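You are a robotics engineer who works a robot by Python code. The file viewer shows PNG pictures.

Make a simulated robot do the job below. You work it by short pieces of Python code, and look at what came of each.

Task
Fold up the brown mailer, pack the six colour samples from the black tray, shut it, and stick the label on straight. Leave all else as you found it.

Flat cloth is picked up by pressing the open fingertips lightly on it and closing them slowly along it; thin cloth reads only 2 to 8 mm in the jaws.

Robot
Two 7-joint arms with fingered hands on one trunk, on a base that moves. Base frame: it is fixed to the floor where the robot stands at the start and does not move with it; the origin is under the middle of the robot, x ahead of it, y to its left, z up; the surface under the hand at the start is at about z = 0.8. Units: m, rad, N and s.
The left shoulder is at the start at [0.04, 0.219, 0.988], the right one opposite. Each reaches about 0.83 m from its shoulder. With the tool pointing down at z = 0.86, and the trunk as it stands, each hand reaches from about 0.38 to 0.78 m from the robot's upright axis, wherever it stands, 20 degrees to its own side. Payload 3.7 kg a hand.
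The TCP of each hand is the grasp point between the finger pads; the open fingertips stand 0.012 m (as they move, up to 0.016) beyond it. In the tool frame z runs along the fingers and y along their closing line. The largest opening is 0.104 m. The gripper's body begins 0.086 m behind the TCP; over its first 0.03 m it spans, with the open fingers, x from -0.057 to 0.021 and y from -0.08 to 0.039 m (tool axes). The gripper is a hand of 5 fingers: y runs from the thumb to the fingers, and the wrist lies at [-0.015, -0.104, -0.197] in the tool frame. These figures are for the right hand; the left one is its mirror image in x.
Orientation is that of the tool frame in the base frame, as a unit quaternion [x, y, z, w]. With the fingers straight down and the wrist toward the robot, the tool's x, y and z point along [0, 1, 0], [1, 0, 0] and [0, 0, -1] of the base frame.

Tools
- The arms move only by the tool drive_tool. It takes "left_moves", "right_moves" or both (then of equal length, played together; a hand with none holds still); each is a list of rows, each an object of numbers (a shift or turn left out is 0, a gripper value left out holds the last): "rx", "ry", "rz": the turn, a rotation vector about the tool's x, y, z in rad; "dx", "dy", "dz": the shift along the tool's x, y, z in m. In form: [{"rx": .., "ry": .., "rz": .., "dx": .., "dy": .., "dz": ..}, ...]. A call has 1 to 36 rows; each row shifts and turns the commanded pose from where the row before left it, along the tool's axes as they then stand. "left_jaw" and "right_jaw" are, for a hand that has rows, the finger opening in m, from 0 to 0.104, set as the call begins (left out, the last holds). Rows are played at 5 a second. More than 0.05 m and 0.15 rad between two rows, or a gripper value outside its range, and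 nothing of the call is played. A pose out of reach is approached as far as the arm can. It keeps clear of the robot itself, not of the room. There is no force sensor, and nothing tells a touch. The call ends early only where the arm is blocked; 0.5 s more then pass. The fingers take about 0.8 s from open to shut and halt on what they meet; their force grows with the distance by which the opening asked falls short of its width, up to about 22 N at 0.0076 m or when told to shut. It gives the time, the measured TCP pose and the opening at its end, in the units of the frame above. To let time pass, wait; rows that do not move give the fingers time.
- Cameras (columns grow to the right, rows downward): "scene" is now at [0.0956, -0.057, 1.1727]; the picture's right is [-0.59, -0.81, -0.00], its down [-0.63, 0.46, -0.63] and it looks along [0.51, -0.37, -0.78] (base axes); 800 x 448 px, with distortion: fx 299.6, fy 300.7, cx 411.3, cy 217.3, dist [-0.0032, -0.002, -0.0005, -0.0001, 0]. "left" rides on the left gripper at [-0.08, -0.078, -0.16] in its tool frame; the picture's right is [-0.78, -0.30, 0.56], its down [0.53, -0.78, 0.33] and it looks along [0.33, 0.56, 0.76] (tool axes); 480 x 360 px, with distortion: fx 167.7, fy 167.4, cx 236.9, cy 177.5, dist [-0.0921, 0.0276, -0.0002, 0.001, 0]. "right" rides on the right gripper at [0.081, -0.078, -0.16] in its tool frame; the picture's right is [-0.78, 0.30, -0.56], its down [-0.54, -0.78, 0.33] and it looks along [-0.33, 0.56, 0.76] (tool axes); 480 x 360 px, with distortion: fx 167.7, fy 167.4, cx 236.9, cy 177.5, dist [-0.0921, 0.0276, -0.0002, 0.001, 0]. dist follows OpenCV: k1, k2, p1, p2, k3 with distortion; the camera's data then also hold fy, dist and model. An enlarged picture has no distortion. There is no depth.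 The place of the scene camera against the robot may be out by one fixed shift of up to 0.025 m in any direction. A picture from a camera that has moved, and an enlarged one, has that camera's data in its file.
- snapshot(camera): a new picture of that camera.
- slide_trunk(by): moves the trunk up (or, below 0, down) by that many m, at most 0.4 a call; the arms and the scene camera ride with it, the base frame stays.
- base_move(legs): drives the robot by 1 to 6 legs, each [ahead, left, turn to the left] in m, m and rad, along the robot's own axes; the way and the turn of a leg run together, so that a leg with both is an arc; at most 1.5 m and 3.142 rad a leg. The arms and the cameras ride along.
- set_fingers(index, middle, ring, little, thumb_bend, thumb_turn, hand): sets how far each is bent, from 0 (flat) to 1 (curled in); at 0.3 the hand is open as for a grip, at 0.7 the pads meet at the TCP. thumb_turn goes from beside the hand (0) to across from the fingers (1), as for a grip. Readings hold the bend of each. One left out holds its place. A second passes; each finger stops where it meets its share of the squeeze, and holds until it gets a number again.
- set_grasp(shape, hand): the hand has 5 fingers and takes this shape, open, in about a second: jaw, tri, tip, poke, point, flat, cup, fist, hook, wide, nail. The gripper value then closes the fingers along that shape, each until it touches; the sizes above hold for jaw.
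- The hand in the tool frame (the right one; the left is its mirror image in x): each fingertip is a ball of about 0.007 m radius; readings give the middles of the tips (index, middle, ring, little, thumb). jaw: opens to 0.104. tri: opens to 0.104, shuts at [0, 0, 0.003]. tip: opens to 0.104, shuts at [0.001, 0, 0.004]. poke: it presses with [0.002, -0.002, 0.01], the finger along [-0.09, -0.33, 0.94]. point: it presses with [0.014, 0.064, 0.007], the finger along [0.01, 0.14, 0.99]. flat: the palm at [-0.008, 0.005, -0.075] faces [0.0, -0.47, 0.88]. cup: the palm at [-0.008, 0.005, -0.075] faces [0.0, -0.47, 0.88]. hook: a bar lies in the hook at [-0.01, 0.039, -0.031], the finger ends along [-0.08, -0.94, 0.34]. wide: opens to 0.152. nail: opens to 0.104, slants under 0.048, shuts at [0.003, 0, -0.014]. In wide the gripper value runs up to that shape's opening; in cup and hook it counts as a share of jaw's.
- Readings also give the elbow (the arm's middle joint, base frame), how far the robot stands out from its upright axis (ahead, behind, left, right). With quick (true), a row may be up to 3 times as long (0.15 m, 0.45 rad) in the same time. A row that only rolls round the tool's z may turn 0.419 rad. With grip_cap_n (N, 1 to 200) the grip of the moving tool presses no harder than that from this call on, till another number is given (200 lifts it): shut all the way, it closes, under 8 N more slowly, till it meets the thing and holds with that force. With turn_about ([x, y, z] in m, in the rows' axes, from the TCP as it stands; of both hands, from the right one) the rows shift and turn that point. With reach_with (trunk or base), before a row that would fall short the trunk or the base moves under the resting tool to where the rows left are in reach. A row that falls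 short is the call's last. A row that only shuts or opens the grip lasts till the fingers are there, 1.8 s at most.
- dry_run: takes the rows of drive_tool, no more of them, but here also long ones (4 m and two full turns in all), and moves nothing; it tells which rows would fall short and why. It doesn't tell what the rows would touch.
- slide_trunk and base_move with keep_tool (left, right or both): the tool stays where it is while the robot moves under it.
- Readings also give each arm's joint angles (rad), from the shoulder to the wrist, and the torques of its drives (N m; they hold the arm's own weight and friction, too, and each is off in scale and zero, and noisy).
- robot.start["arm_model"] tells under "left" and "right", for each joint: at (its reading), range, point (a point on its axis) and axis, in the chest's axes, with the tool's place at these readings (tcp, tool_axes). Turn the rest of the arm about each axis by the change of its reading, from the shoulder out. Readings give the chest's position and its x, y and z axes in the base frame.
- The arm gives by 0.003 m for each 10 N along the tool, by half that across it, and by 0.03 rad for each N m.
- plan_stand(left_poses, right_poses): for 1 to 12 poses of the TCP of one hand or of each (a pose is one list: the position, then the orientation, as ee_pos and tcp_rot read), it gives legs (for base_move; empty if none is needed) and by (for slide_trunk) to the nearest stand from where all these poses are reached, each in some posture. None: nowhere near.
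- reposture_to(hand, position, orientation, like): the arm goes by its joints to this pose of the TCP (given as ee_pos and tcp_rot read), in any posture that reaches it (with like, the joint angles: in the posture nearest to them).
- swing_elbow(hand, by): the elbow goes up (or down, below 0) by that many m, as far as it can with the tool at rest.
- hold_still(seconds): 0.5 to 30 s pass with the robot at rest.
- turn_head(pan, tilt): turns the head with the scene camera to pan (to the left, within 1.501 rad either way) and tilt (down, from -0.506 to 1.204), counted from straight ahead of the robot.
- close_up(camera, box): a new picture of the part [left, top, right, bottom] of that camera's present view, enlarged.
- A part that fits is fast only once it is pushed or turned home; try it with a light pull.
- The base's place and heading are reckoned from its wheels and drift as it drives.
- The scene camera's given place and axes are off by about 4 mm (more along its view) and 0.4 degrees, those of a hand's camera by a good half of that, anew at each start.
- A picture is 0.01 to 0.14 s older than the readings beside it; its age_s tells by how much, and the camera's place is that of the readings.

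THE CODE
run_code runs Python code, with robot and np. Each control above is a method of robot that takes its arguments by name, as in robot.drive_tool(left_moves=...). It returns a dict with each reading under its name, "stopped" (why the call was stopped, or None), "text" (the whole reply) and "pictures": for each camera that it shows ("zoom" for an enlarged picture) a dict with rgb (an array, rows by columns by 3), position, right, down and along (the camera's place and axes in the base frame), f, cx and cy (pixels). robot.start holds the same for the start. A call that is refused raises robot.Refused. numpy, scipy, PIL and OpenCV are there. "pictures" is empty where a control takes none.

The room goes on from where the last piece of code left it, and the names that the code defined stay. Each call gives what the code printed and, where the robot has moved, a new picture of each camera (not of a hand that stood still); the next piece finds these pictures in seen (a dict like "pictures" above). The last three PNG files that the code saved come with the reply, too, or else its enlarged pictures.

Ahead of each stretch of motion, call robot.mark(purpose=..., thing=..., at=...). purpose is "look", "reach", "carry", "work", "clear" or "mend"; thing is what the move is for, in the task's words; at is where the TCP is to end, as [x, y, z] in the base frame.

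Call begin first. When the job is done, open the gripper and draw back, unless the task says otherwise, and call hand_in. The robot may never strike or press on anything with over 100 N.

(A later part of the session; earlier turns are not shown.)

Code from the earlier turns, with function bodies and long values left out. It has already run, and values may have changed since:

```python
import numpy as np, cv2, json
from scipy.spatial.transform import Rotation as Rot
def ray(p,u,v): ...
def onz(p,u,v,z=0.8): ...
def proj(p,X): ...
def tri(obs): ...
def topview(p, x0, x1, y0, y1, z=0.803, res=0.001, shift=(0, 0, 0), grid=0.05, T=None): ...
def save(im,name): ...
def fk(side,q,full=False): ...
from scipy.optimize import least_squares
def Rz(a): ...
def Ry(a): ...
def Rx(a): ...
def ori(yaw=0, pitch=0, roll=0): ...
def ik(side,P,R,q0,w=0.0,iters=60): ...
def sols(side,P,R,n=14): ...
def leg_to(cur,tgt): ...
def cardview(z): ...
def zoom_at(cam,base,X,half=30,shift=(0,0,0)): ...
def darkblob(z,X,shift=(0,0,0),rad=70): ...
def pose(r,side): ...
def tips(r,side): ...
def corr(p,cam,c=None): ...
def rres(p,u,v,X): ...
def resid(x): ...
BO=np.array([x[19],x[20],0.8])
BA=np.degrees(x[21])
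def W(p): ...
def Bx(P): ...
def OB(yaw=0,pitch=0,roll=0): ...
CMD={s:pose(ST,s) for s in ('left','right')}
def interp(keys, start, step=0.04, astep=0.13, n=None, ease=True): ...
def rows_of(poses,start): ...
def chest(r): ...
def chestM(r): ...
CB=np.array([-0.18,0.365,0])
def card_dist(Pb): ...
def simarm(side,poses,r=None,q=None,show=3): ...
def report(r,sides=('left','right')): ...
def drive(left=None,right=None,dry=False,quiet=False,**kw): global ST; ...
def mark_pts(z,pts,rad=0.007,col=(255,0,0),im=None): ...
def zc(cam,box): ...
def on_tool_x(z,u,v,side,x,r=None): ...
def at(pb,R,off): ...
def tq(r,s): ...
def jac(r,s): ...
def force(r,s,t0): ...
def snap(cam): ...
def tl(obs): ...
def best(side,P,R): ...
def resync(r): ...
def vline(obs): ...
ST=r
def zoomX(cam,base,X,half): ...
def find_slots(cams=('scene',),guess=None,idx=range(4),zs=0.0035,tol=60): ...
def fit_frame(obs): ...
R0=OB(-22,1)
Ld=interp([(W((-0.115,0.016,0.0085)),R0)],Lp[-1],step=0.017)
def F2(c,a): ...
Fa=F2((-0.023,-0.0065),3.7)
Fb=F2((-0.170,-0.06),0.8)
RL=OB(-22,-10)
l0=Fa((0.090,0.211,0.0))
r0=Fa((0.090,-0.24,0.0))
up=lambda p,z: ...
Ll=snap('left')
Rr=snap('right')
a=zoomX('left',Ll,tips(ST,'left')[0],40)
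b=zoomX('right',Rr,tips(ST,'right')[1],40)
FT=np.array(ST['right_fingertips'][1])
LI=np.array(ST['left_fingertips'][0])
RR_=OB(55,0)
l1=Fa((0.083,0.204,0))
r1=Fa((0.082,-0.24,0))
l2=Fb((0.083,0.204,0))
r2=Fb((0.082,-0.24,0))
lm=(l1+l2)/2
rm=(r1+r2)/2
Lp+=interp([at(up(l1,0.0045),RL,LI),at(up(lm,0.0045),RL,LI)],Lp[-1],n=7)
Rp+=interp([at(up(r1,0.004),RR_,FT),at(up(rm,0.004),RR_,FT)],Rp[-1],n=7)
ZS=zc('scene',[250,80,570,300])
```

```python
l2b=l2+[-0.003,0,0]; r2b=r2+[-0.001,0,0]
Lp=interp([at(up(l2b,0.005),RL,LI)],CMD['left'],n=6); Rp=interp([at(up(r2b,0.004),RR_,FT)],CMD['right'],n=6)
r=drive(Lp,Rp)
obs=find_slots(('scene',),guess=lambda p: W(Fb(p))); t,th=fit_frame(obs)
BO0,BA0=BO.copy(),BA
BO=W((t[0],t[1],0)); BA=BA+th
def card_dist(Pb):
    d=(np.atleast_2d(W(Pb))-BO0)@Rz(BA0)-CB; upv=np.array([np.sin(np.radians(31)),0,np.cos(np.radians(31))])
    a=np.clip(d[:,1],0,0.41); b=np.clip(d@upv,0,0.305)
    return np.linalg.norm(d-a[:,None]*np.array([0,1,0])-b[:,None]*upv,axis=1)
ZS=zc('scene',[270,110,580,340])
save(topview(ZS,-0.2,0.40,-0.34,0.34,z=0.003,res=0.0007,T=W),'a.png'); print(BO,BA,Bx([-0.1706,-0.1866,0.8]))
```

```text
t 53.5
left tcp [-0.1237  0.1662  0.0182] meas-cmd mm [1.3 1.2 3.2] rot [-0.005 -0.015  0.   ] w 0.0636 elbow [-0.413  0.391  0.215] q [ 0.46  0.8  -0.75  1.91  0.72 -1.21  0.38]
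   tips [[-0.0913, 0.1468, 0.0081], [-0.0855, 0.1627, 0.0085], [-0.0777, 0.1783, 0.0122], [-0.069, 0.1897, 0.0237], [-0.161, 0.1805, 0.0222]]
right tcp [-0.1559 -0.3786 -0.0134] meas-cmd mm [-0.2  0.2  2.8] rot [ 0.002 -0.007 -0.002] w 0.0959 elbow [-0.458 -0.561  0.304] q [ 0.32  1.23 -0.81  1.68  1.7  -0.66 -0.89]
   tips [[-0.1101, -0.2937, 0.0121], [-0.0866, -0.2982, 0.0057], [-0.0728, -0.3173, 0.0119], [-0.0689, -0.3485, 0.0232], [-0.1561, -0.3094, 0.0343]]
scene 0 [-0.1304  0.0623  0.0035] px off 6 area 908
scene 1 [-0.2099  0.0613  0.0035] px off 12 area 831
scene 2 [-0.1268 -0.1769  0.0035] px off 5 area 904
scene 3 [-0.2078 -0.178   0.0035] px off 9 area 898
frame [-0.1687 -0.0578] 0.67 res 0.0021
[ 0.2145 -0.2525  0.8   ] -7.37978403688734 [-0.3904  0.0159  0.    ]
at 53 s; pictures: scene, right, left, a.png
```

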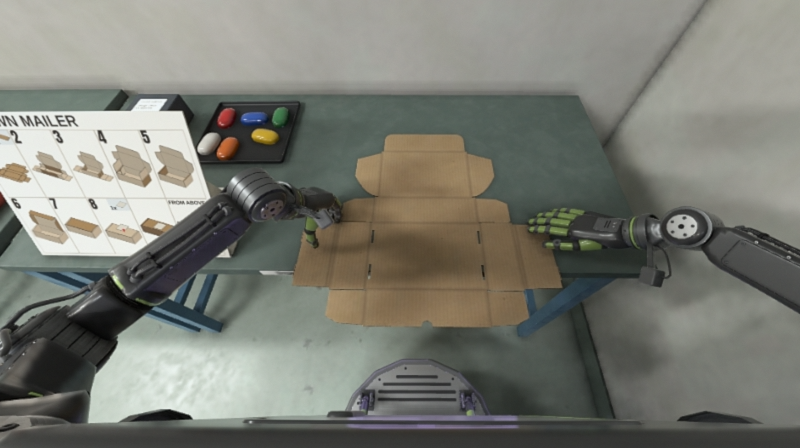

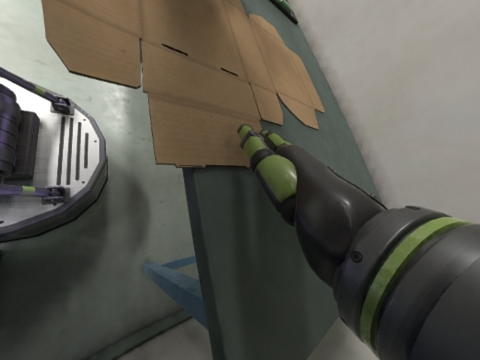

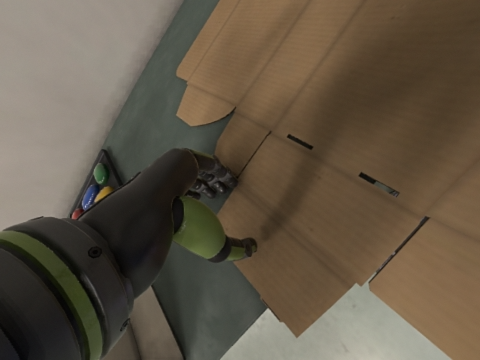

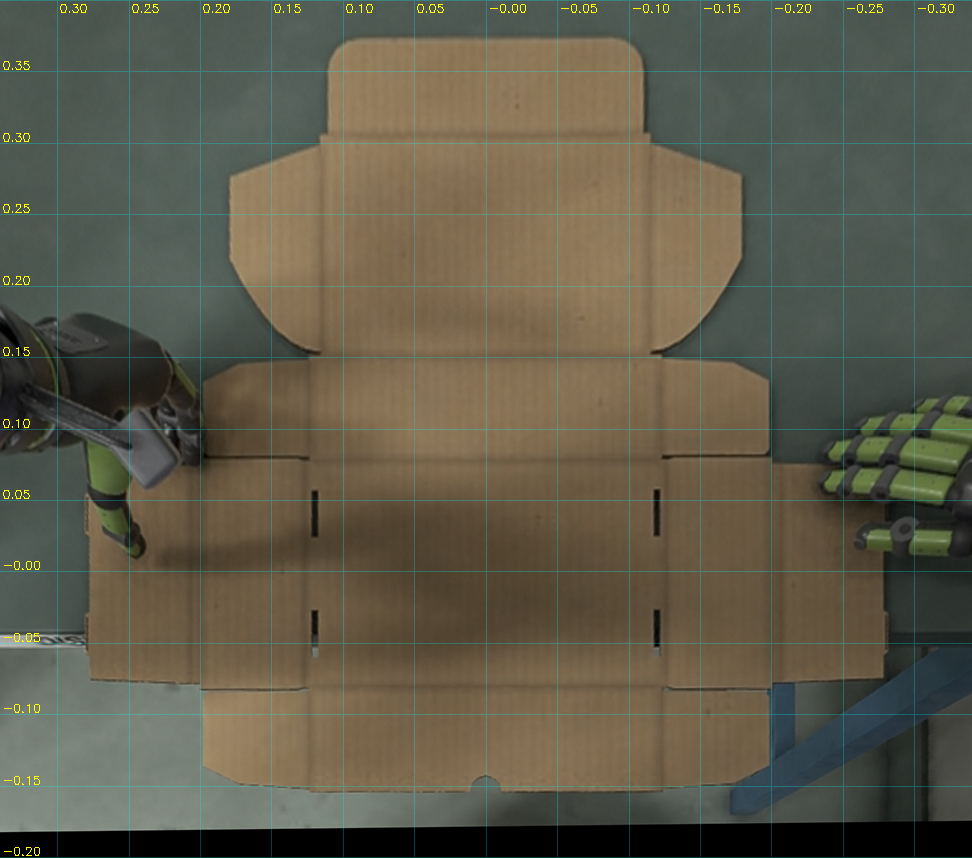

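```python
BO=W((-0.0013,0,0))
EDGE=-0.042
def rotV(pose_,deg,u0,z0=0.0):
    # turn a pose about the box's V axis through (u0,z0); deg>0 lifts the far (+U) side
    Rw=Rz(BA)@Ry(-deg)@Rz(-BA); c=W((u0,0,z0)); return (c+Rw@(pose_[0]-c),Rw@pose_[1])
hold0=(W((-0.031,0.045,0.010)),OB(-24,-1))
tilt=rotV(hold0,10,EDGE)
hov=(tilt[0]+[0,0,0.025],tilt[1])
Lp=interp([(CMD['left'][0]+[0,0,0.025],CMD['left'][1]),hov],CMD['left'])
Rp=interp([(CMD['right'][0]+[0,0,0.03],CMD['right'][1]),at((0.235,-0.215,0.022),OB(60,15),FT)],CMD['right'],n=len(Lp)+4)
Lp+=[(tilt[0]+[0,0,z],tilt[1]) for z in (0.014,0.008,0.003,0.0)]
simarm('left',Lp,show=5); simarm('right',Rp,show=5)
robot.mark(purpose='work',thing='back wall of the brown mailer',at=tilt[0].tolist())
r=drive(Lp,Rp)
z=zc('right',[150,20,350,200]); save(cv2.resize(z['rgb'],None,fx=2,fy=2),'a.png')
```

```text
left 0 err 0.0000 marg 0.58 elbow [-0.231  0.453  0.218] card 0.187 [ 0.49  0.81 -0.74  1.93  0.74 -1.27  0.38]
left 5 err 0.0000 marg 0.30 elbow [-0.256  0.373  0.144] card 0.294 [ 0.3   0.51 -1.    2.22  0.01 -1.36  0.71]
left 10 err 0.0000 marg 0.36 elbow [-0.269  0.363  0.135] card 0.302 [ 0.25  0.47 -1.06  2.15 -0.12 -1.29  0.75]
right 0 err 0.0001 marg 0.82 elbow [-0.293 -0.5    0.309] card 0.744 [ 0.33  1.24 -0.81  1.69  1.7  -0.68 -0.88]
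right 5 err 0.0000 marg 1.04 elbow [-0.246 -0.465  0.261] card 0.735 [ 0.49  1.   -0.75  1.38  1.82 -0.85 -1.14]
right 10 err 0.0000 marg 0.71 elbow [-0.161 -0.389  0.233] card 0.735 [ 0.73  0.66 -0.7   0.75  1.92 -1.06 -1.55]
t 56.3
left tcp [-0.0341  0.0442  0.0172] meas-cmd mm [-1.2 -0.8  5.4] rot [ 0.001 -0.003 -0.003] w 0.0644 elbow [-0.273  0.363  0.133] q [ 0.24  0.48 -1.04  2.17 -0.12 -1.29  0.73]
   tips [[-0.0003, 0.0224, 0.0182], [0.006, 0.0386, 0.0188], [0.0121, 0.0543, 0.0249], [0.0175, 0.066, 0.0379], [-0.0696, 0.0613, 0.0087]]
right tcp [ 0.1773 -0.2944 -0.0237] meas-cmd mm [ 0.6 -1.3  1.1] rot [-0.005 -0.001 -0.003] w 0.0959 elbow [-0.162 -0.39   0.232] q [ 0.73  0.67 -0.7   0.77  1.9  -1.06 -1.52]
   tips [[0.2108, -0.214, 0.0249], [0.2352, -0.2153, 0.0211], [0.25, -0.2342, 0.0252], [0.2555, -0.2668, 0.0303], [0.1642, -0.2373, 0.0365]]
at 56 s; pictures: scene, right, left, a.png
```

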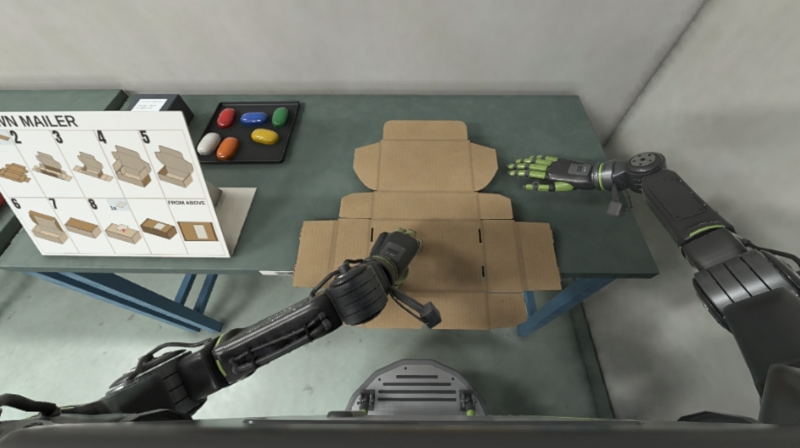

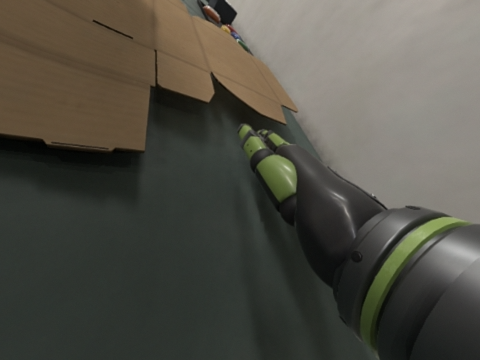

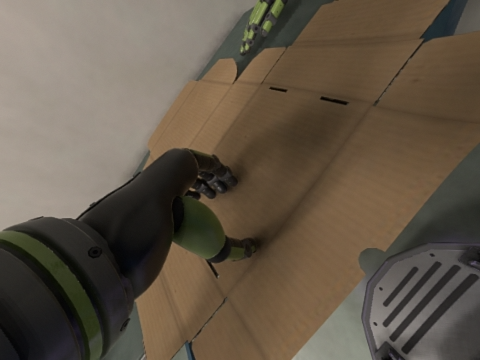

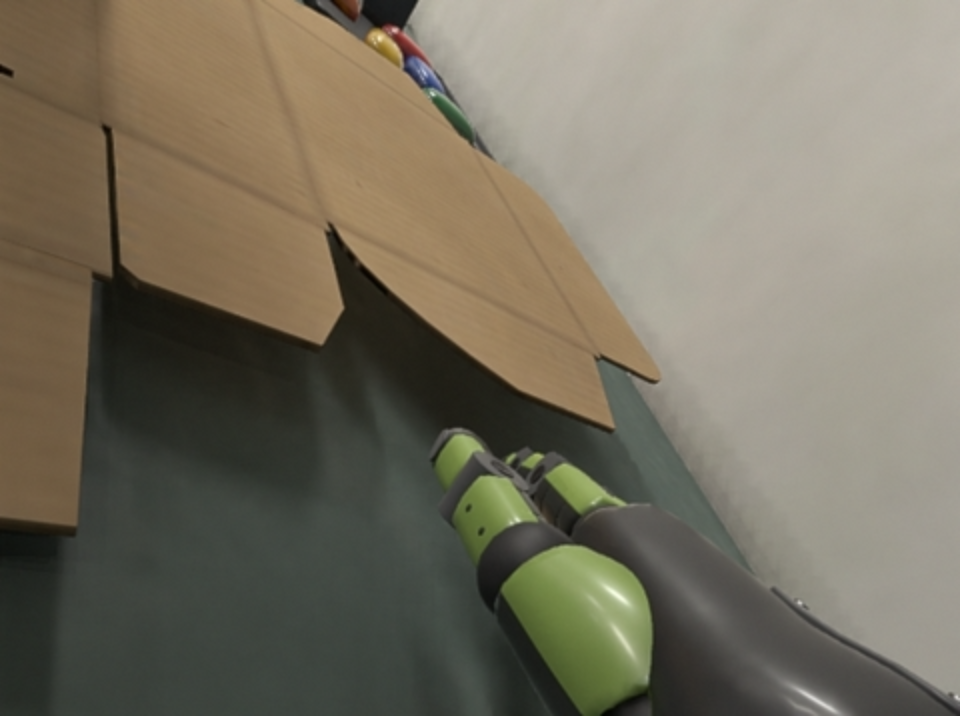

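```python
def mirror(P): return [(u,-v) for u,v in P]
PAN={}
PAN['base']=(None,None,None,[(-.079,-.126),(.079,-.126),(.079,.126),(-.079,.126)])
PAN['F']=('base',(-.079,0),(0,1),[(-.079,-.123),(-.1525,-.123),(-.1525,.123),(-.079,.123)])
PAN['B']=('base',(.079,0),(0,-1),[(.079,-.123),(.1525,-.123),(.1525,.123),(.079,.123)])
PAN['lid']=('B',(.1525,0),(0,-1),[(.1525,-.115),(.3065,-.115),(.3065,.115),(.1525,.115)])
PAN['tuck']=('lid',(.3065,0),(0,-1),[(.3065,-.110),(.354,-.110),(.368,-.104),(.374,-.09),(.374,.09),(.368,.104),(.354,.110),(.3065,.110)])
for s,g in (('L',1),('R',-1)):
    m=(lambda P:P) if g==1 else mirror
    PAN['F'+s]=('F',(0,g*.123),(g,0),m([(-.082,.123),(-.082,.198),(-.135,.198),(-.148,.173),(-.151,.123)]))
    PAN['B'+s]=('B',(0,g*.123),(g,0),m([(.082,.123),(.082,.198),(.134,.198),(.147,.173),(.150,.123)]))
    PAN['D'+s]=('lid',(0,g*.115),(g,0),m([(.154,.115),(.16,.133),(.175,.151),(.195,.166),(.22,.179),(.277,.179),(.299,.115)]))
    PAN['O'+s]=('base',(0,g*.126),(g,0),m([(-.079,.126),(-.079,.2),(.079,.2),(.079,.126)]))
    PAN['T'+s]=('O'+s,(0,g*.2),(g,0),m([(-.0765,.2),(-.0765,.207),(.0765,.207),(.0765,.2)]))
    PAN['I'+s]=('T'+s,(0,g*.207),(g,0),m([(-.0765,.207),(-.074,.278),(.074,.278),(.0765,.207)]))
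ANG={k:0.0 for k in PAN}; ANG.update(x=0,y=0,yaw=0,tilt=0,z=0)
HZ=0.002
def ptf(name,A):
    par,h,ax,_=PAN[name]
    if par is None:
        R=Ry(-A['tilt']); c=np.array([EDGE,0,0.]); t=c-R@c+R@np.array([0,0,HZ+A['z']]); Rr=Rz(A['yaw'])
        return Rr@R,Rr@t+np.array([A['x'],A['y'],0])
    R0,t0=ptf(par,A); R=Rot.from_rotvec(np.radians(A[name])*np.array([*ax,0.])).as_matrix(); c=np.array([*h,0.])
    return R0@R,R0@(c-R@c)+t0
def ppt(name,p,A=None):
    R,t=ptf(name,A or ANG); p=np.array(list(p)+[0]*(3-len(p)),float); return R@p+t
def overlay(z,A=None,scale=1,names=None,col=(0,255,255)):
    A=A or ANG; im=cv2.resize(z['rgb'],None,fx=scale,fy=scale,interpolation=cv2.INTER_CUBIC); ov=im.copy()
    for n in (names or PAN):
        P=np.array([ppt(n,p,A) for p in PAN[n][3]]); P=np.vstack([np.linspace(P[i],P[(i+1)%len(P)],6) for i in range(len(P))]); Pw=W(P)
        ok=(Pw-z['position'])@z['along']/np.linalg.norm(Pw-z['position'],axis=1)>0.4
        uv=((proj(z,Pw)+0.5)*scale-0.5)
        for i in range(len(P)-1):
            if ok[i] and ok[i+1]: cv2.line(ov,tuple((uv[i]*8).astype(int)),tuple((uv[i+1]*8).astype(int)),col,1,cv2.LINE_AA,3)
    return cv2.addWeighted(im,0.35,ov,0.65,0)
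def fit(obs,keys,A=None,commit=True):
    A=dict(A or ANG); sc=np.array([0.001 if k in 'xyz' else 1 for k in keys])
    def f(x):
        B=dict(A); B.update(zip(keys,x*sc)); return np.concatenate([rres(z,u,v,W(ppt(n,p,B)))*1000 for z,u,v,n,p in obs]+[(x-x0)*0.01])
    x0=np.array([A[k] for k in keys])/sc; o=least_squares(f,x0); A.update(zip(keys,o.x*sc))
    print({k:round(float(A[k]),4 if k in 'xyz' else 1) for k in keys},'res mm',np.linalg.norm(o.fun[:3*len(obs)].reshape(-1,3),axis=1).round(1))
    if commit: ANG.update(A)
    return A
obs=[(z,612/2,429/2,'DR',(.277,-.179)),(z,522/2,393/2,'DR',(.22,-.179)),(z,598/2,357/2,'DR',(.299,-.115)),(z,330/2,225/2,'DR',(.154,-.115)),(z,320/2,345/2,'BR',(.134,-.198)),(z,343/2,307/2,'BR',(.147,-.173)),(z,106/2,126/2,'base',(.079,-.124)),(z,77/2,527/2,'IR',(.074,-.278))]
fit(obs,['tilt','B','lid','x','y']); print(ppt('DR',(.25,-.179)),ppt('lid',(.25,-.115)),ppt('BR',(.134,-.198)))
ZS=zc('scene',[270,110,580,340]); save(overlay(ZS,scale=1.5),'a.png'); save(overlay(z,scale=2),'b.png')
```

```text
{'tilt': 10.2, 'B': -3.7, 'lid': 0.2, 'x': 0.0003, 'y': -0.0017} res mm [1.8 0.7 3.7 1.  1.2 1.6 1.6 1.7]
[ 0.2469 -0.1807  0.0429] [ 0.2469 -0.1167  0.0429] [ 0.1317 -0.1997  0.0295]
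at 56 s; pictures: a.png, b.png
```

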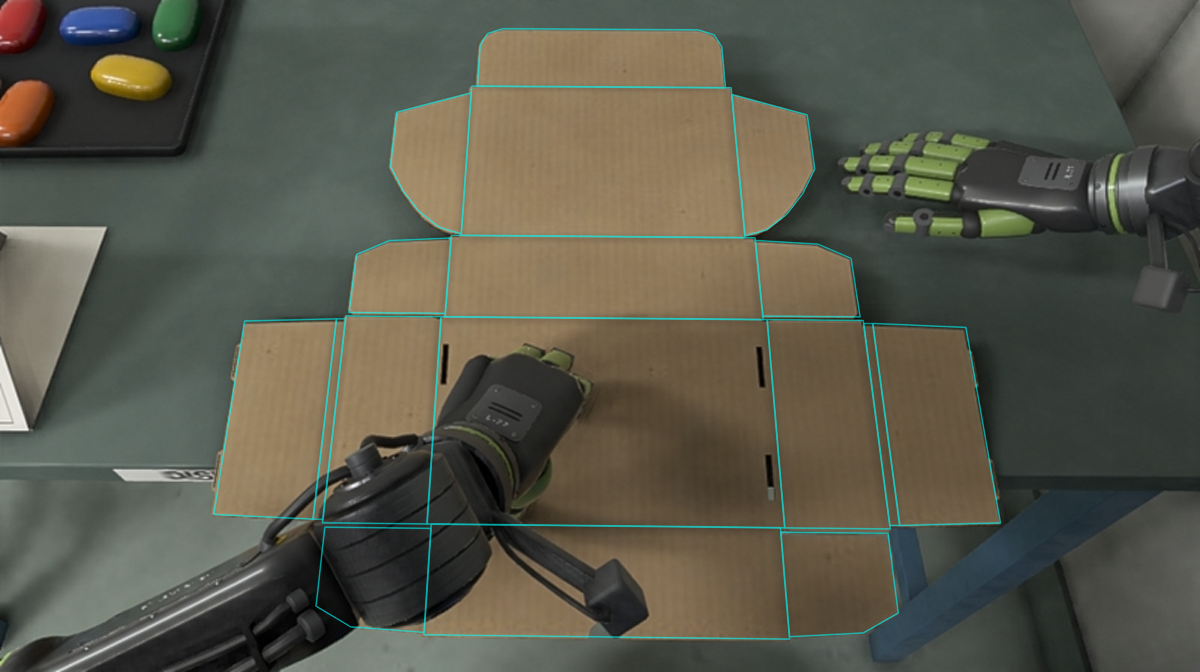

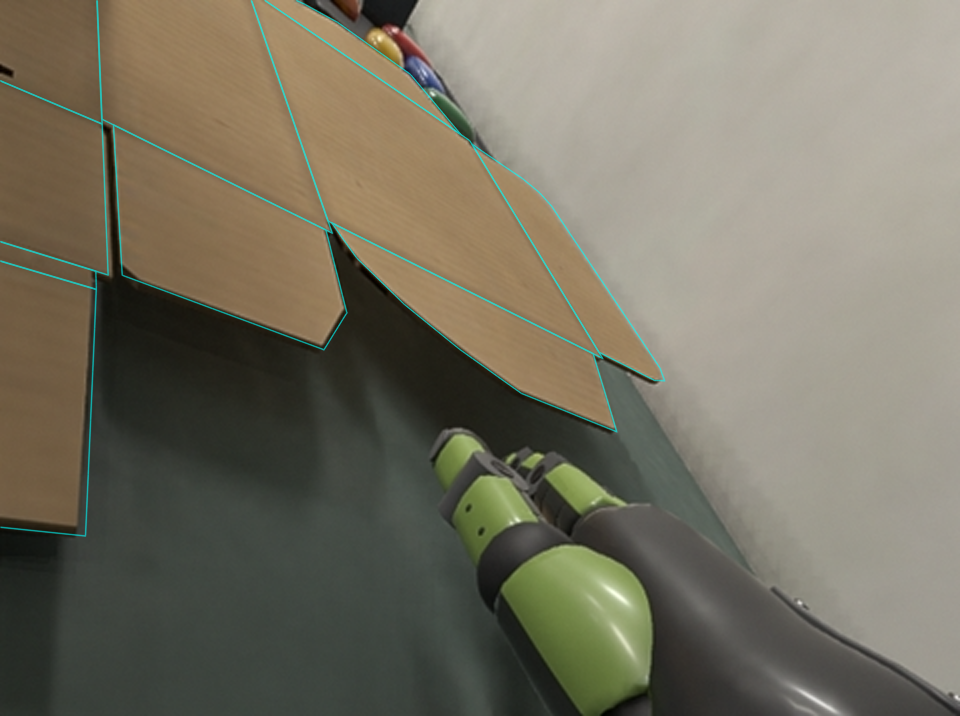

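```python
MCP=np.array([[0.008,0.032,-0.081],[-0.011,0.035,-0.083],[-0.028,0.031,-0.086],[-0.044,0.025,-0.090]])
def spheres(side,pose_,ft=None):
    g=np.array([-1 if side=='left' else 1,1,1]); ft=np.array(ft if ft is not None else ST[side+'_fingertips'])*g
    S=[((0.088,-0.088,-0.172),0.033,'cam'),((0.045,-0.095,-0.185),0.015,'cam'),((-0.015,-0.06,-0.139),0.033,'wrist'),((-0.015,-0.082,-0.168),0.036,'wrist'),((-0.015,-0.104,-0.197),0.042,'wrist'),((-0.015,-0.137,-0.241),0.055,'wrist')]
    for x in (0.003,-0.017,-0.039):
        for y,z in ((-0.03,-0.122),(-0.005,-0.105),(0.021,-0.090)): S.append(((x,y,z),0.019,'palm'))
    for i in range(4):
        m=MCP[i]; t=ft[i]; L=(0.085,0.092,0.088,0.074)[i]; d=np.linalg.norm(t-m); u=(t-m)/d; n=np.array([0,u[2],-u[1]])
        h=np.sqrt(max(L*L-d*d,0))/2; pip=m+u*d*0.55+n*h
        for a in (0.35,0.7,1.0): S.append((m+(pip-m)*a,0.0095,'f%d'%i))
        S.append(((pip+t)/2+n*h*0.25,0.008,'f%d'%i)); S.append((t,0.007,'tip%d'%i))
    b=np.array([0.005,-0.03,-0.105]); t=ft[4]; d=np.linalg.norm(t-b); u=(t-b)/d; n=np.array([0,-u[2],u[1]]); h=np.sqrt(max(0.115**2-d*d,0))/2
    for a,r_,k in ((0.15,0.02,0.3),(0.35,0.016,0.6),(0.55,0.011,0.85),(0.77,0.011,1.0)): S.append((b+u*d*a+n*h*k*0.8,r_,'th'))
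    S.append((t,0.008,'tip4'))
    C=np.array([s[0] for s in S],float)*g
    return Bx(pose_[0]+C@pose_[1].T),np.array([s[1] for s in S]),[s[2] for s in S]
def pdist(name,C,A):
    R,t=ptf(name,A); L=(C-t)@R; poly=np.array(PAN[name][3],np.float32)
    d=np.array([max(0,-cv2.pointPolygonTest(poly*1000,(float(p[0]*1000),float(p[1]*1000)),True))/1000 for p in L])
    return np.hypot(d,L[:,2])-0.001
def clear(side,pose_,A=None,ft=None,thr=0.008,names=None,other=None):
    A=A or ANG; C,r_,nm=spheres(side,pose_,ft); out={}
    for n in (names or PAN):
        d=pdist(n,C,A)-r_; i=d.argmin()
        if d[i]<thr: out[n]=(nm[i],round(d[i]*1000))
    d=np.hypot(np.maximum(C[:,2],0),np.maximum(EDGE-C[:,0],0))-r_; i=d.argmin()
    if d[i]<thr+0.01: out['table']=(nm[i],round(d[i]*1000))
    if other is not None:
        C2,r2,n2=other; D=np.linalg.norm(C[:,None]-C2[None],axis=2)-r_[:,None]-r2[None]; i,j=np.unravel_index(D.argmin(),D.shape)
        if D[i,j]<0.03: out['hand']=(nm[i],n2[j],round(D[i,j]*1000))
    return out
def lidpose(phi):
    r_=np.interp(phi,[8,60],[0.168,0.152]); v=np.interp(phi,[8,14,38],[-0.14,-0.13,-0.10]); pit=np.interp(phi,[8,32],[18,34]); yaw=np.interp(phi,[8,45,90],[60,72,90]); roll=np.interp(phi,[8,20,70,110,130],[0,14,60,85,95])
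    n=np.interp(phi,[8,32],[0.012,0.012]); a=np.radians(phi)
    p=np.array([0.079+r_*np.cos(a)+n*np.sin(a),v,0.002+r_*np.sin(a)-n*np.cos(a)])
    return at(p,Rz(BA)@Ry(-roll)@ori(yaw,pit),FT)
hold1=(W((-0.014,0.03,0.004)),OB(-24,-5))
for phi in (8,14,25,40,60,80,95,110,120):
    A=dict(ANG,tilt=0,B=phi,lid=0); print(phi,clear('right',lidpose(phi),A,other=spheres('left',hold1)),clear('left',hold1,A,names=['B','lid','tuck','DL']))
simarm('right',[lidpose(p) for p in np.arange(8,125,6)],show=2);
```

```text
8 {'DR': ('f0', -7), 'table': ('tip1', 5)} {'table': ('tip0', -7)}
14 {'lid': ('tip0', 7), 'DR': ('f0', -8), 'table': ('th', 9)} {'table': ('tip0', -7)}
25 {'lid': ('tip0', 2), 'DR': ('f0', -10), 'IR': ('cam', 2), 'table': ('cam', 1)} {'table': ('tip0', -7)}
40 {'lid': ('f0', -1), 'DR': ('f0', -9), 'IR': ('cam', -12), 'table': ('cam', -18)} {'table': ('tip0', -7)}
60 {'lid': ('f1', 1), 'DR': ('f1', -10), 'table': ('cam', -9)} {'table': ('tip0', -7)}
80 {'lid': ('tip0', 0), 'DR': ('f1', -10), 'table': ('cam', 17)} {'table': ('tip0', -7)}
95 {'lid': ('tip0', -2), 'DR': ('f0', -10)} {'table': ('tip0', -7)}
110 {'lid': ('tip0', -5), 'DR': ('f0', -10)} {'lid': ('palm', -3), 'table': ('tip0', -7)}
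120 {'lid': ('tip0', -6), 'DR': ('f0', -9), 'table': ('cam', 7)} {'B': ('f3', -3), 'lid': ('palm', -19), 'tuck': ('wrist', -11), 'table': ('tip0', -7)}
right 0 err 0.0000 marg 0.77 elbow [-0.154 -0.36   0.214] card 0.665 [ 0.7   0.55 -0.72  0.8   1.89 -0.94 -1.5 ]
right 2 err 0.0002 marg 0.68 elbow [-0.161 -0.339  0.194] card 0.647 [ 0.63  0.47 -0.53  0.72  2.06 -0.99 -1.98]
right 4 err 0.0001 marg 0.40 elbow [-0.133 -0.307  0.202] card 0.627 [ 0.72  0.36 -0.42  0.43  2.17 -1.22 -2.4 ]
right 6 err 0.0000 marg 0.50 elbow [-0.151 -0.32   0.191] card 0.618 [ 0.65  0.4  -0.39  0.62  2.18 -1.22 -2.5 ]
right 8 err 0.0000 marg 0.39 elbow [-0.166 -0.334  0.187] card 0.614 [ 0.6   0.45 -0.37  0.78  2.18 -1.24 -2.61]
right 10 err 0.0000 marg 0.29 elbow [-0.184 -0.35   0.182] card 0.610 [ 0.54  0.5  -0.34  0.95  2.17 -1.24 -2.71]
right 12 err 0.0000 marg 0.24 elbow [-0.208 -0.369  0.18 ] card 0.606 [ 0.46  0.56 -0.31  1.15  2.15 -1.21 -2.76]
right 14 err 0.0000 marg 0.18 elbow [-0.234 -0.386  0.178] card 0.603 [ 0.36  0.62 -0.27  1.34  2.14 -1.17 -2.82]
right 16 err 0.0000 marg 0.06 elbow [-0.267 -0.391  0.169] card 0.600 [ 0.23  0.64 -0.2   1.47  2.17 -1.14 -2.95]
right 18 err 0.0005 marg 0.00 elbow [-0.299 -0.354  0.138] card 0.599 [ 0.09  0.49  0.04  1.55  2.01 -1.27 -3.  ]
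right 19 err 0.0023 marg 0.00 elbow [-0.306 -0.31   0.117] card 0.598 [ 0.07  0.32  0.22  1.58  1.86 -1.44 -3.  ]
at 56 s; pictures: none, as the robot has not moved
```

```python
def lidpose(phi):
    r_=np.interp(phi,[8,60],[0.172,0.162]); v=np.interp(phi,[8,14,38],[-0.145,-0.135,-0.115]); pit=np.interp(phi,[8,32],[18,22]); yaw=np.interp(phi,[8,45,90],[60,72,90]); roll=np.interp(phi,[8,25,90,130],[0,8,45,60])
    n=np.interp(phi,[8,32,90],[0.012,0.017,0.024]); a=np.radians(phi)
    p=np.array([0.079+r_*np.cos(a)+n*np.sin(a),v,0.002+r_*np.sin(a)-n*np.cos(a)])
    return at(p,Rz(BA)@Ry(-roll)@ori(yaw,pit),FT)
hold1=(W((-0.014,0.03,0.006)),OB(-24,-5))
for phi in (8,14,25,40,60,80,95,110,120):
    A=dict(ANG,tilt=0,B=phi,lid=0); print(phi,clear('right',lidpose(phi),A,other=spheres('left',hold1)))
Rp=interp([lidpose(8)],CMD['right'],step=0.025)
robot.mark(purpose='reach',thing='lid and back wall of the brown mailer',at=Rp[-1][0].tolist())
drive(None,Rp,quiet=True)
Lp=interp([(W((-0.026,0.04,0.022)),OB(-24,-4)),(W((-0.014,0.03,0.02)),OB(-24,-5))],CMD['left'],n=3)+[(W((-0.014,0.03,0.012)),hold1[1]),hold1,hold1]
Rp=[lidpose(8)]*5+[lidpose(p) for p in (10,15,22,29,36,41)]
robot.mark(purpose='work',thing='back wall of the brown mailer',at=Rp[-1][0].tolist())
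r=drive(Lp,Rp)
ANG.update(tilt=0,B=41,lid=0)
ZS=zc('scene',[270,90,580,340]); save(overlay(ZS,scale=1.5),'a.png')
```

```text
8 {'DR': ('f0', -7), 'table': ('tip1', 5)}
14 {'DR': ('f0', -7)}
25 {'lid': ('tip0', 4), 'DR': ('f2', -10)}
40 {'lid': ('tip0', -1), 'DR': ('f1', -10)}
60 {'lid': ('tip0', 0), 'DR': ('f0', -8)}
80 {'lid': ('tip0', 2), 'DR': ('f0', -8)}
95 {'lid': ('tip0', 3), 'DR': ('f0', -9)}
110 {'lid': ('tip0', 2), 'DR': ('f0', -9)}
120 {'lid': ('tip0', 2), 'DR': ('f0', -9)}
t 60.5
left tcp [-0.0133  0.0277  0.0166] meas-cmd mm [ 0.7 -2.3 10.6] rot [-0.019 -0.032 -0.001] w 0.0646 elbow [-0.226  0.329  0.138] q [ 0.38  0.36 -0.96  2.03  0.18 -1.44  0.65]
   tips [[0.0206, 0.0046, 0.0107], [0.0275, 0.0226, 0.0111], [0.0335, 0.0379, 0.0146], [0.0414, 0.0495, 0.0264], [-0.0506, 0.0435, 0.0161]]
right tcp [ 0.1939 -0.1999  0.0285] meas-cmd mm [-0.3 -3.4 -0.8] rot [-0.006  0.005 -0.007] w 0.0 elbow [-0.174 -0.383  0.217] q [ 0.64  0.63 -0.63  1.04  1.99 -0.96 -1.76]
   tips [[0.1921, -0.1207, 0.0867], [0.2164, -0.1171, 0.0938], [0.2326, -0.1334, 0.1019], [0.2429, -0.1648, 0.107], [0.1502, -0.1524, 0.0831]]
at 60 s; pictures: scene, right, left, a.png
```

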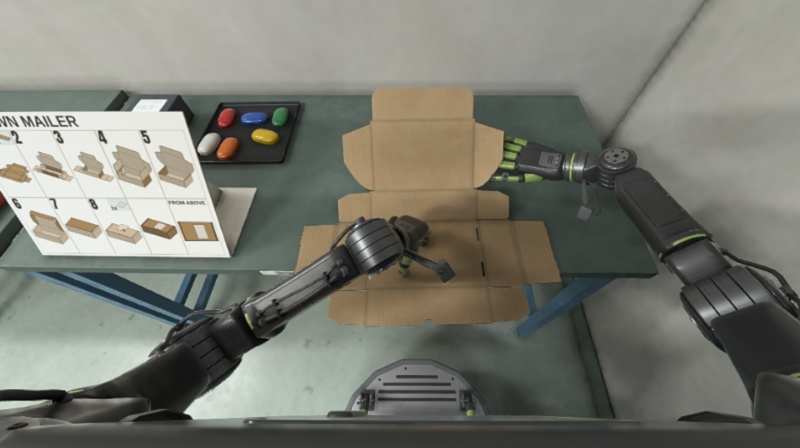

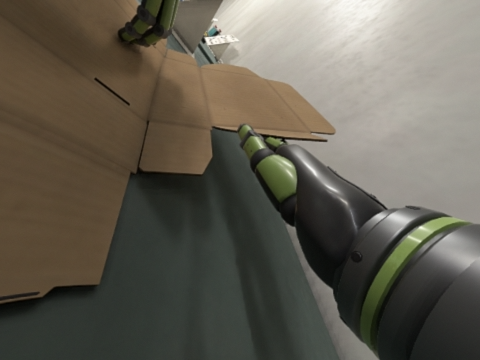

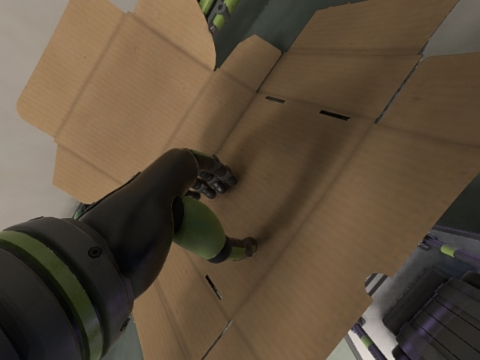

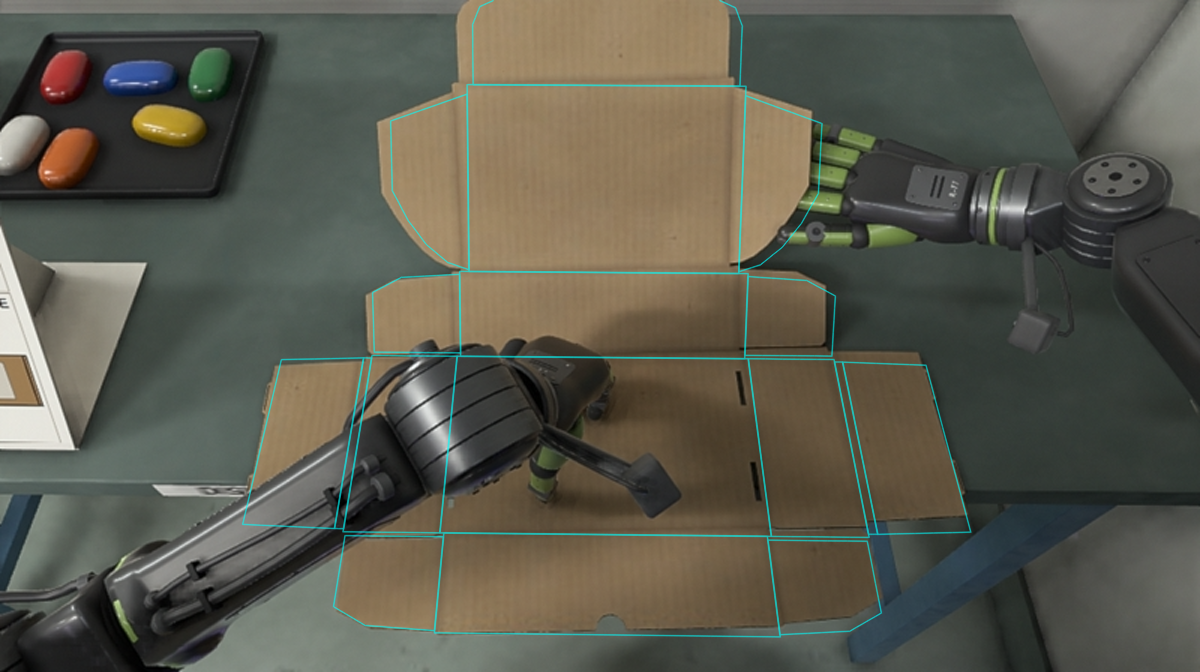

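```python
k=1.5
obs=[(ZS,740.5/k,388/k,'base',(.0419,-.1194)),(ZS,756.5/k,481/k,'base',(-.0419,-.1194)),(ZS,969/k,515/k,'IR',(-.074,-.278)),(ZS,919/k,353/k,'IR',(.074,-.278)),(ZS,275/k,365/k,'IL',(.074,.278)),
(ZS,436/k,634/k,'F',(-.1525,.123)),(ZS,779/k,627/k,'F',(-.1525,-.123)),(ZS,453/k,83/k,'lid',(.3065,.115)),(ZS,734/k,78/k,'lid',(.3065,-.115)),(ZS,378/k,123/k,'DL',(.277,.179)),(ZS,812/k,112/k,'DR',(.277,-.179)),(ZS,366/k,295/k,'BL',(.134,.198)),(ZS,826/k,289/k,'BR',(.134,-.198))]
fit(obs,['x','y','yaw','B','lid','DR'])
def rebase():
    global BO,BA,EDGE
    BO=W((ANG['x'],ANG['y'],0)); BA+=ANG['yaw']; EDGE-=ANG['x']; ANG.update(x=0,y=0,yaw=0); print('frame',BO,BA,'edge',EDGE)
rebase()
for phi in (100,105,110,115):
    A=dict(ANG,B=phi-4,lid=8); print(phi,clear('left',pose(ST,'left'),A,names=['B','lid','tuck','DL']))
```

```text
{'x': 0.0032, 'y': 0.0, 'yaw': 1.8, 'B': 41.6, 'lid': 0.9, 'DR': 8.7} res mm [0.7 1.5 2.  1.3 0.3 1.4 2.6 0.9 0.9 0.8 1.7 1.  2.1]
frame [ 0.2164 -0.2527  0.8   ] -5.558904093711984 edge -0.0452041366655612
100 {'table': ('tip0', 4)}
105 {'table': ('tip0', 4)}
110 {'lid': ('palm', -2), 'table': ('tip0', 4)}
115 {'B': ('f2', 7), 'lid': ('palm', -12), 'table': ('tip0', 4)}
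at 60 s; pictures: none, as the robot has not moved
```

```python
Rp=[lidpose(p) for p in (46,54,62,70,78,86,94,101,106,108,108)]
robot.mark(purpose='work',thing='back wall of the brown mailer',at=Rp[-1][0].tolist())
r=drive(None,Rp)
ANG.update(B=108); Za=zc('scene',[270,90,580,340]); save(overlay(Za,scale=1.2),'a.png')
Rp=[lidpose(p) for p in (104,96,88,80,74)]
robot.mark(purpose='clear',thing='back wall of the brown mailer',at=Rp[-1][0].tolist())
r=drive(None,Rp)
ANG.update(B=80); ZS=zc('scene',[270,90,580,340]); save(overlay(ZS,scale=1.5),'b.png')
```

```text
t 63.2
right tcp [ 0.0902 -0.2057  0.1192] meas-cmd mm [-0.2 -0.3  0.8] rot [-0.006 -0.008  0.002] w 0.0 elbow [-0.3   -0.445  0.224] q [ 0.23  0.92 -0.36  1.7   2.07 -0.89 -2.25]
   tips [[0.0379, -0.1265, 0.1452], [0.0518, -0.1144, 0.1617], [0.0632, -0.1236, 0.1812], [0.0748, -0.1493, 0.1991], [0.0139, -0.1716, 0.1264]]
t 64.7
right tcp [ 0.1604 -0.2054  0.0943] meas-cmd mm [-1.2 -1.9  2.5] rot [ 0.002 -0.004  0.014] w 0.096 elbow [-0.216 -0.403  0.224] q [ 0.57  0.75 -0.55  1.29  2.03 -1.04 -2.03]
   tips [[0.1198, -0.1245, 0.1439], [0.1425, -0.1164, 0.1524], [0.158, -0.128, 0.1672], [0.172, -0.1559, 0.1792], [0.0909, -0.1679, 0.1248]]
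at 65 s; pictures: scene, right, a.png, b.png
```

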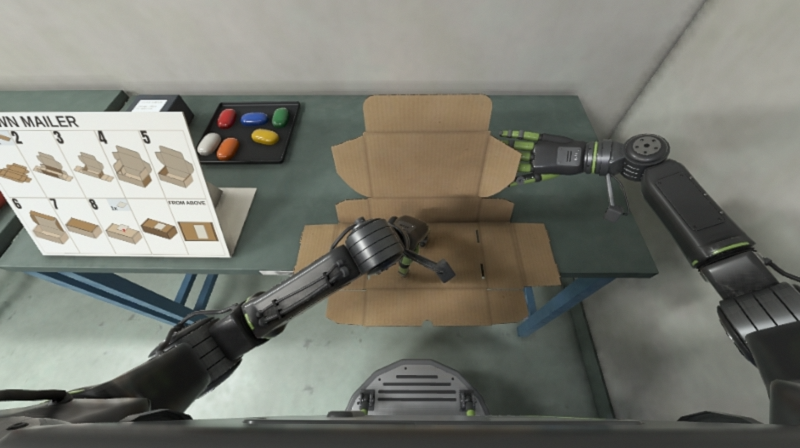

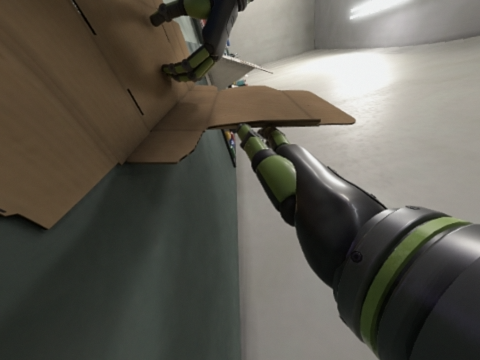

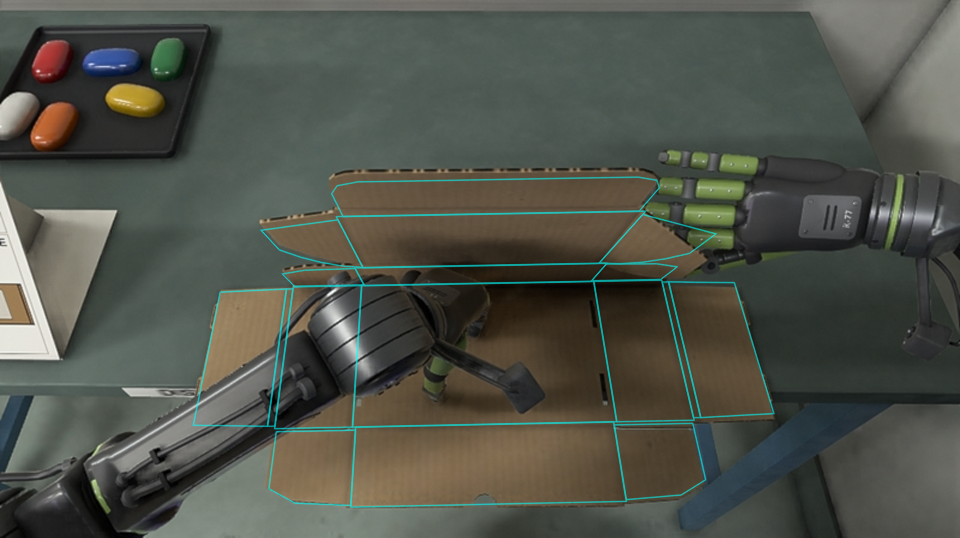

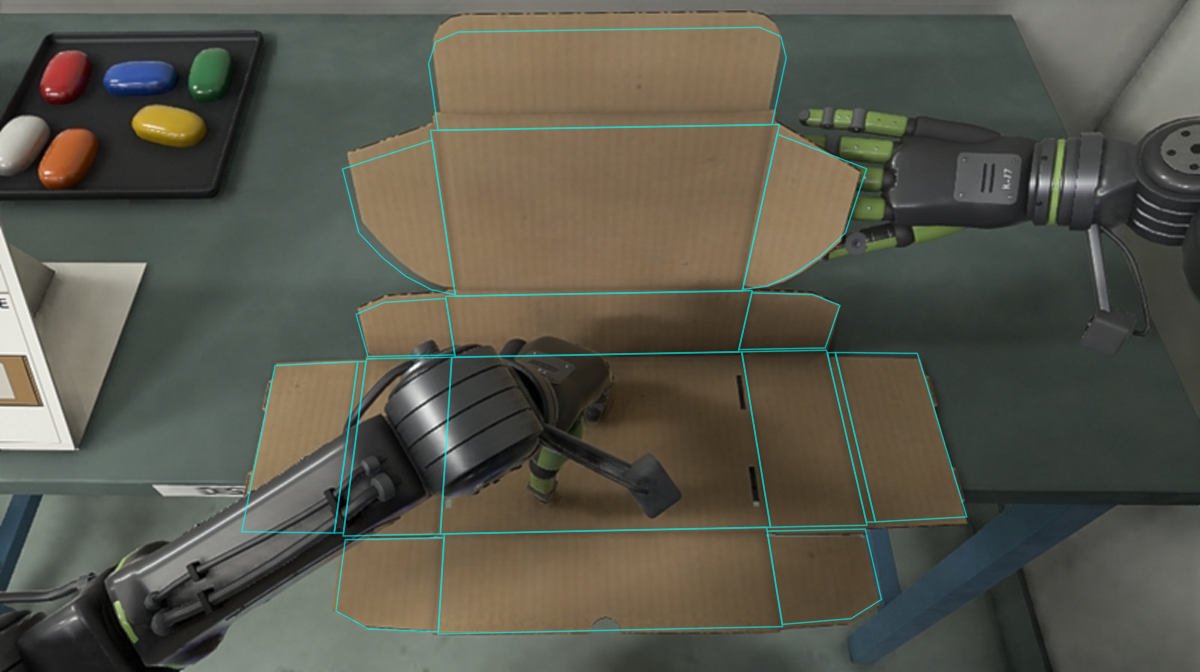

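```python
k=1.5
obs=[(ZS,740.5/k,392/k,'base',(.0419,-.1194)),(ZS,753/k,486/k,'base',(-.0419,-.1194)),(ZS,966/k,523/k,'IR',(-.074,-.278)),(ZS,918/k,354/k,'IR',(.074,-.278)),(ZS,275/k,365/k,'IL',(.074,.278)),
(ZS,438/k,634/k,'F',(-.1525,.123)),(ZS,779/k,631/k,'F',(-.1525,-.123)),(ZS,433/k,113/k,'lid',(.3065,.115)),(ZS,775/k,111/k,'lid',(.3065,-.115)),(ZS,347/k,154/k,'DL',(.277,.179)),(ZS,859/k,170/k,'DR',(.277,-.179)),(ZS,358/k,309/k,'BL',(.134,.198)),(ZS,838/k,303/k,'BR',(.134,-.198))]
fit(obs,['x','y','yaw','B','lid','DR'])
z=zc('right',[190,70,350,190]); save(overlay(z,scale=2),'a.png'); print(clear('right',pose(ST,'right')))
```

```text
{'x': -0.0021, 'y': 0.0002, 'yaw': -0.4, 'B': 73.2, 'lid': 3.0, 'DR': 26.7} res mm [0.6 1.1 1.3 2.4 0.2 1.9 1.3 1.  0.8 0.3 0.2 0.6 0.3]
{'lid': ('tip0', 2), 'DR': ('tip4', -2)}
at 65 s; pictures: a.png
```

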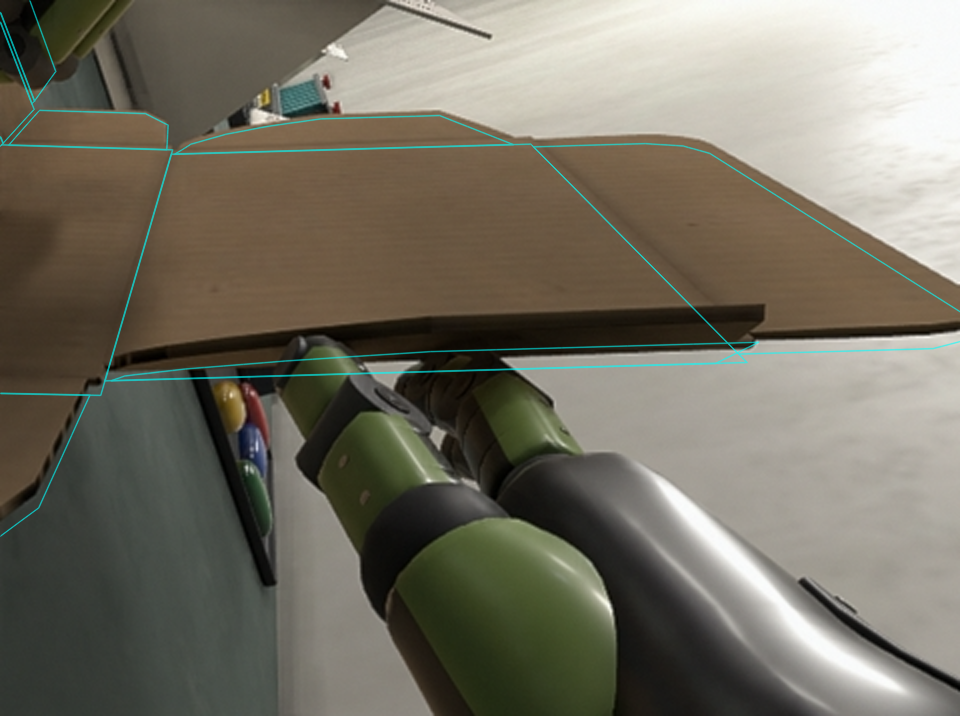

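```python
rebase()
Rp=[lidpose(p) for p in (69,63,58)]
r=drive(None,Rp)
ZS=zc('scene',[270,70,580,320]); save(overlay(ZS,scale=1.5),'b.png')
z=zc('right',[190,70,350,190]); save(overlay(z,scale=2),'a.png')
```

```text
frame [ 0.2144 -0.2523  0.8   ] -5.98645416093576 edge -0.04315303096575828
t 65.8
right tcp [ 0.1787 -0.2017  0.0635] meas-cmd mm [-1.8 -1.1  0.6] rot [0.003 0.001 0.009] w 0.0001 elbow [-0.195 -0.391  0.217] q [ 0.62  0.68 -0.58  1.15  2.01 -1.03 -1.92]
   tips [[0.1564, -0.121, 0.1199], [0.1796, -0.1153, 0.128], [0.196, -0.1292, 0.1394], [0.2089, -0.159, 0.1476], [0.1215, -0.1591, 0.1077]]
at 66 s; pictures: scene, right, b.png, a.png
```

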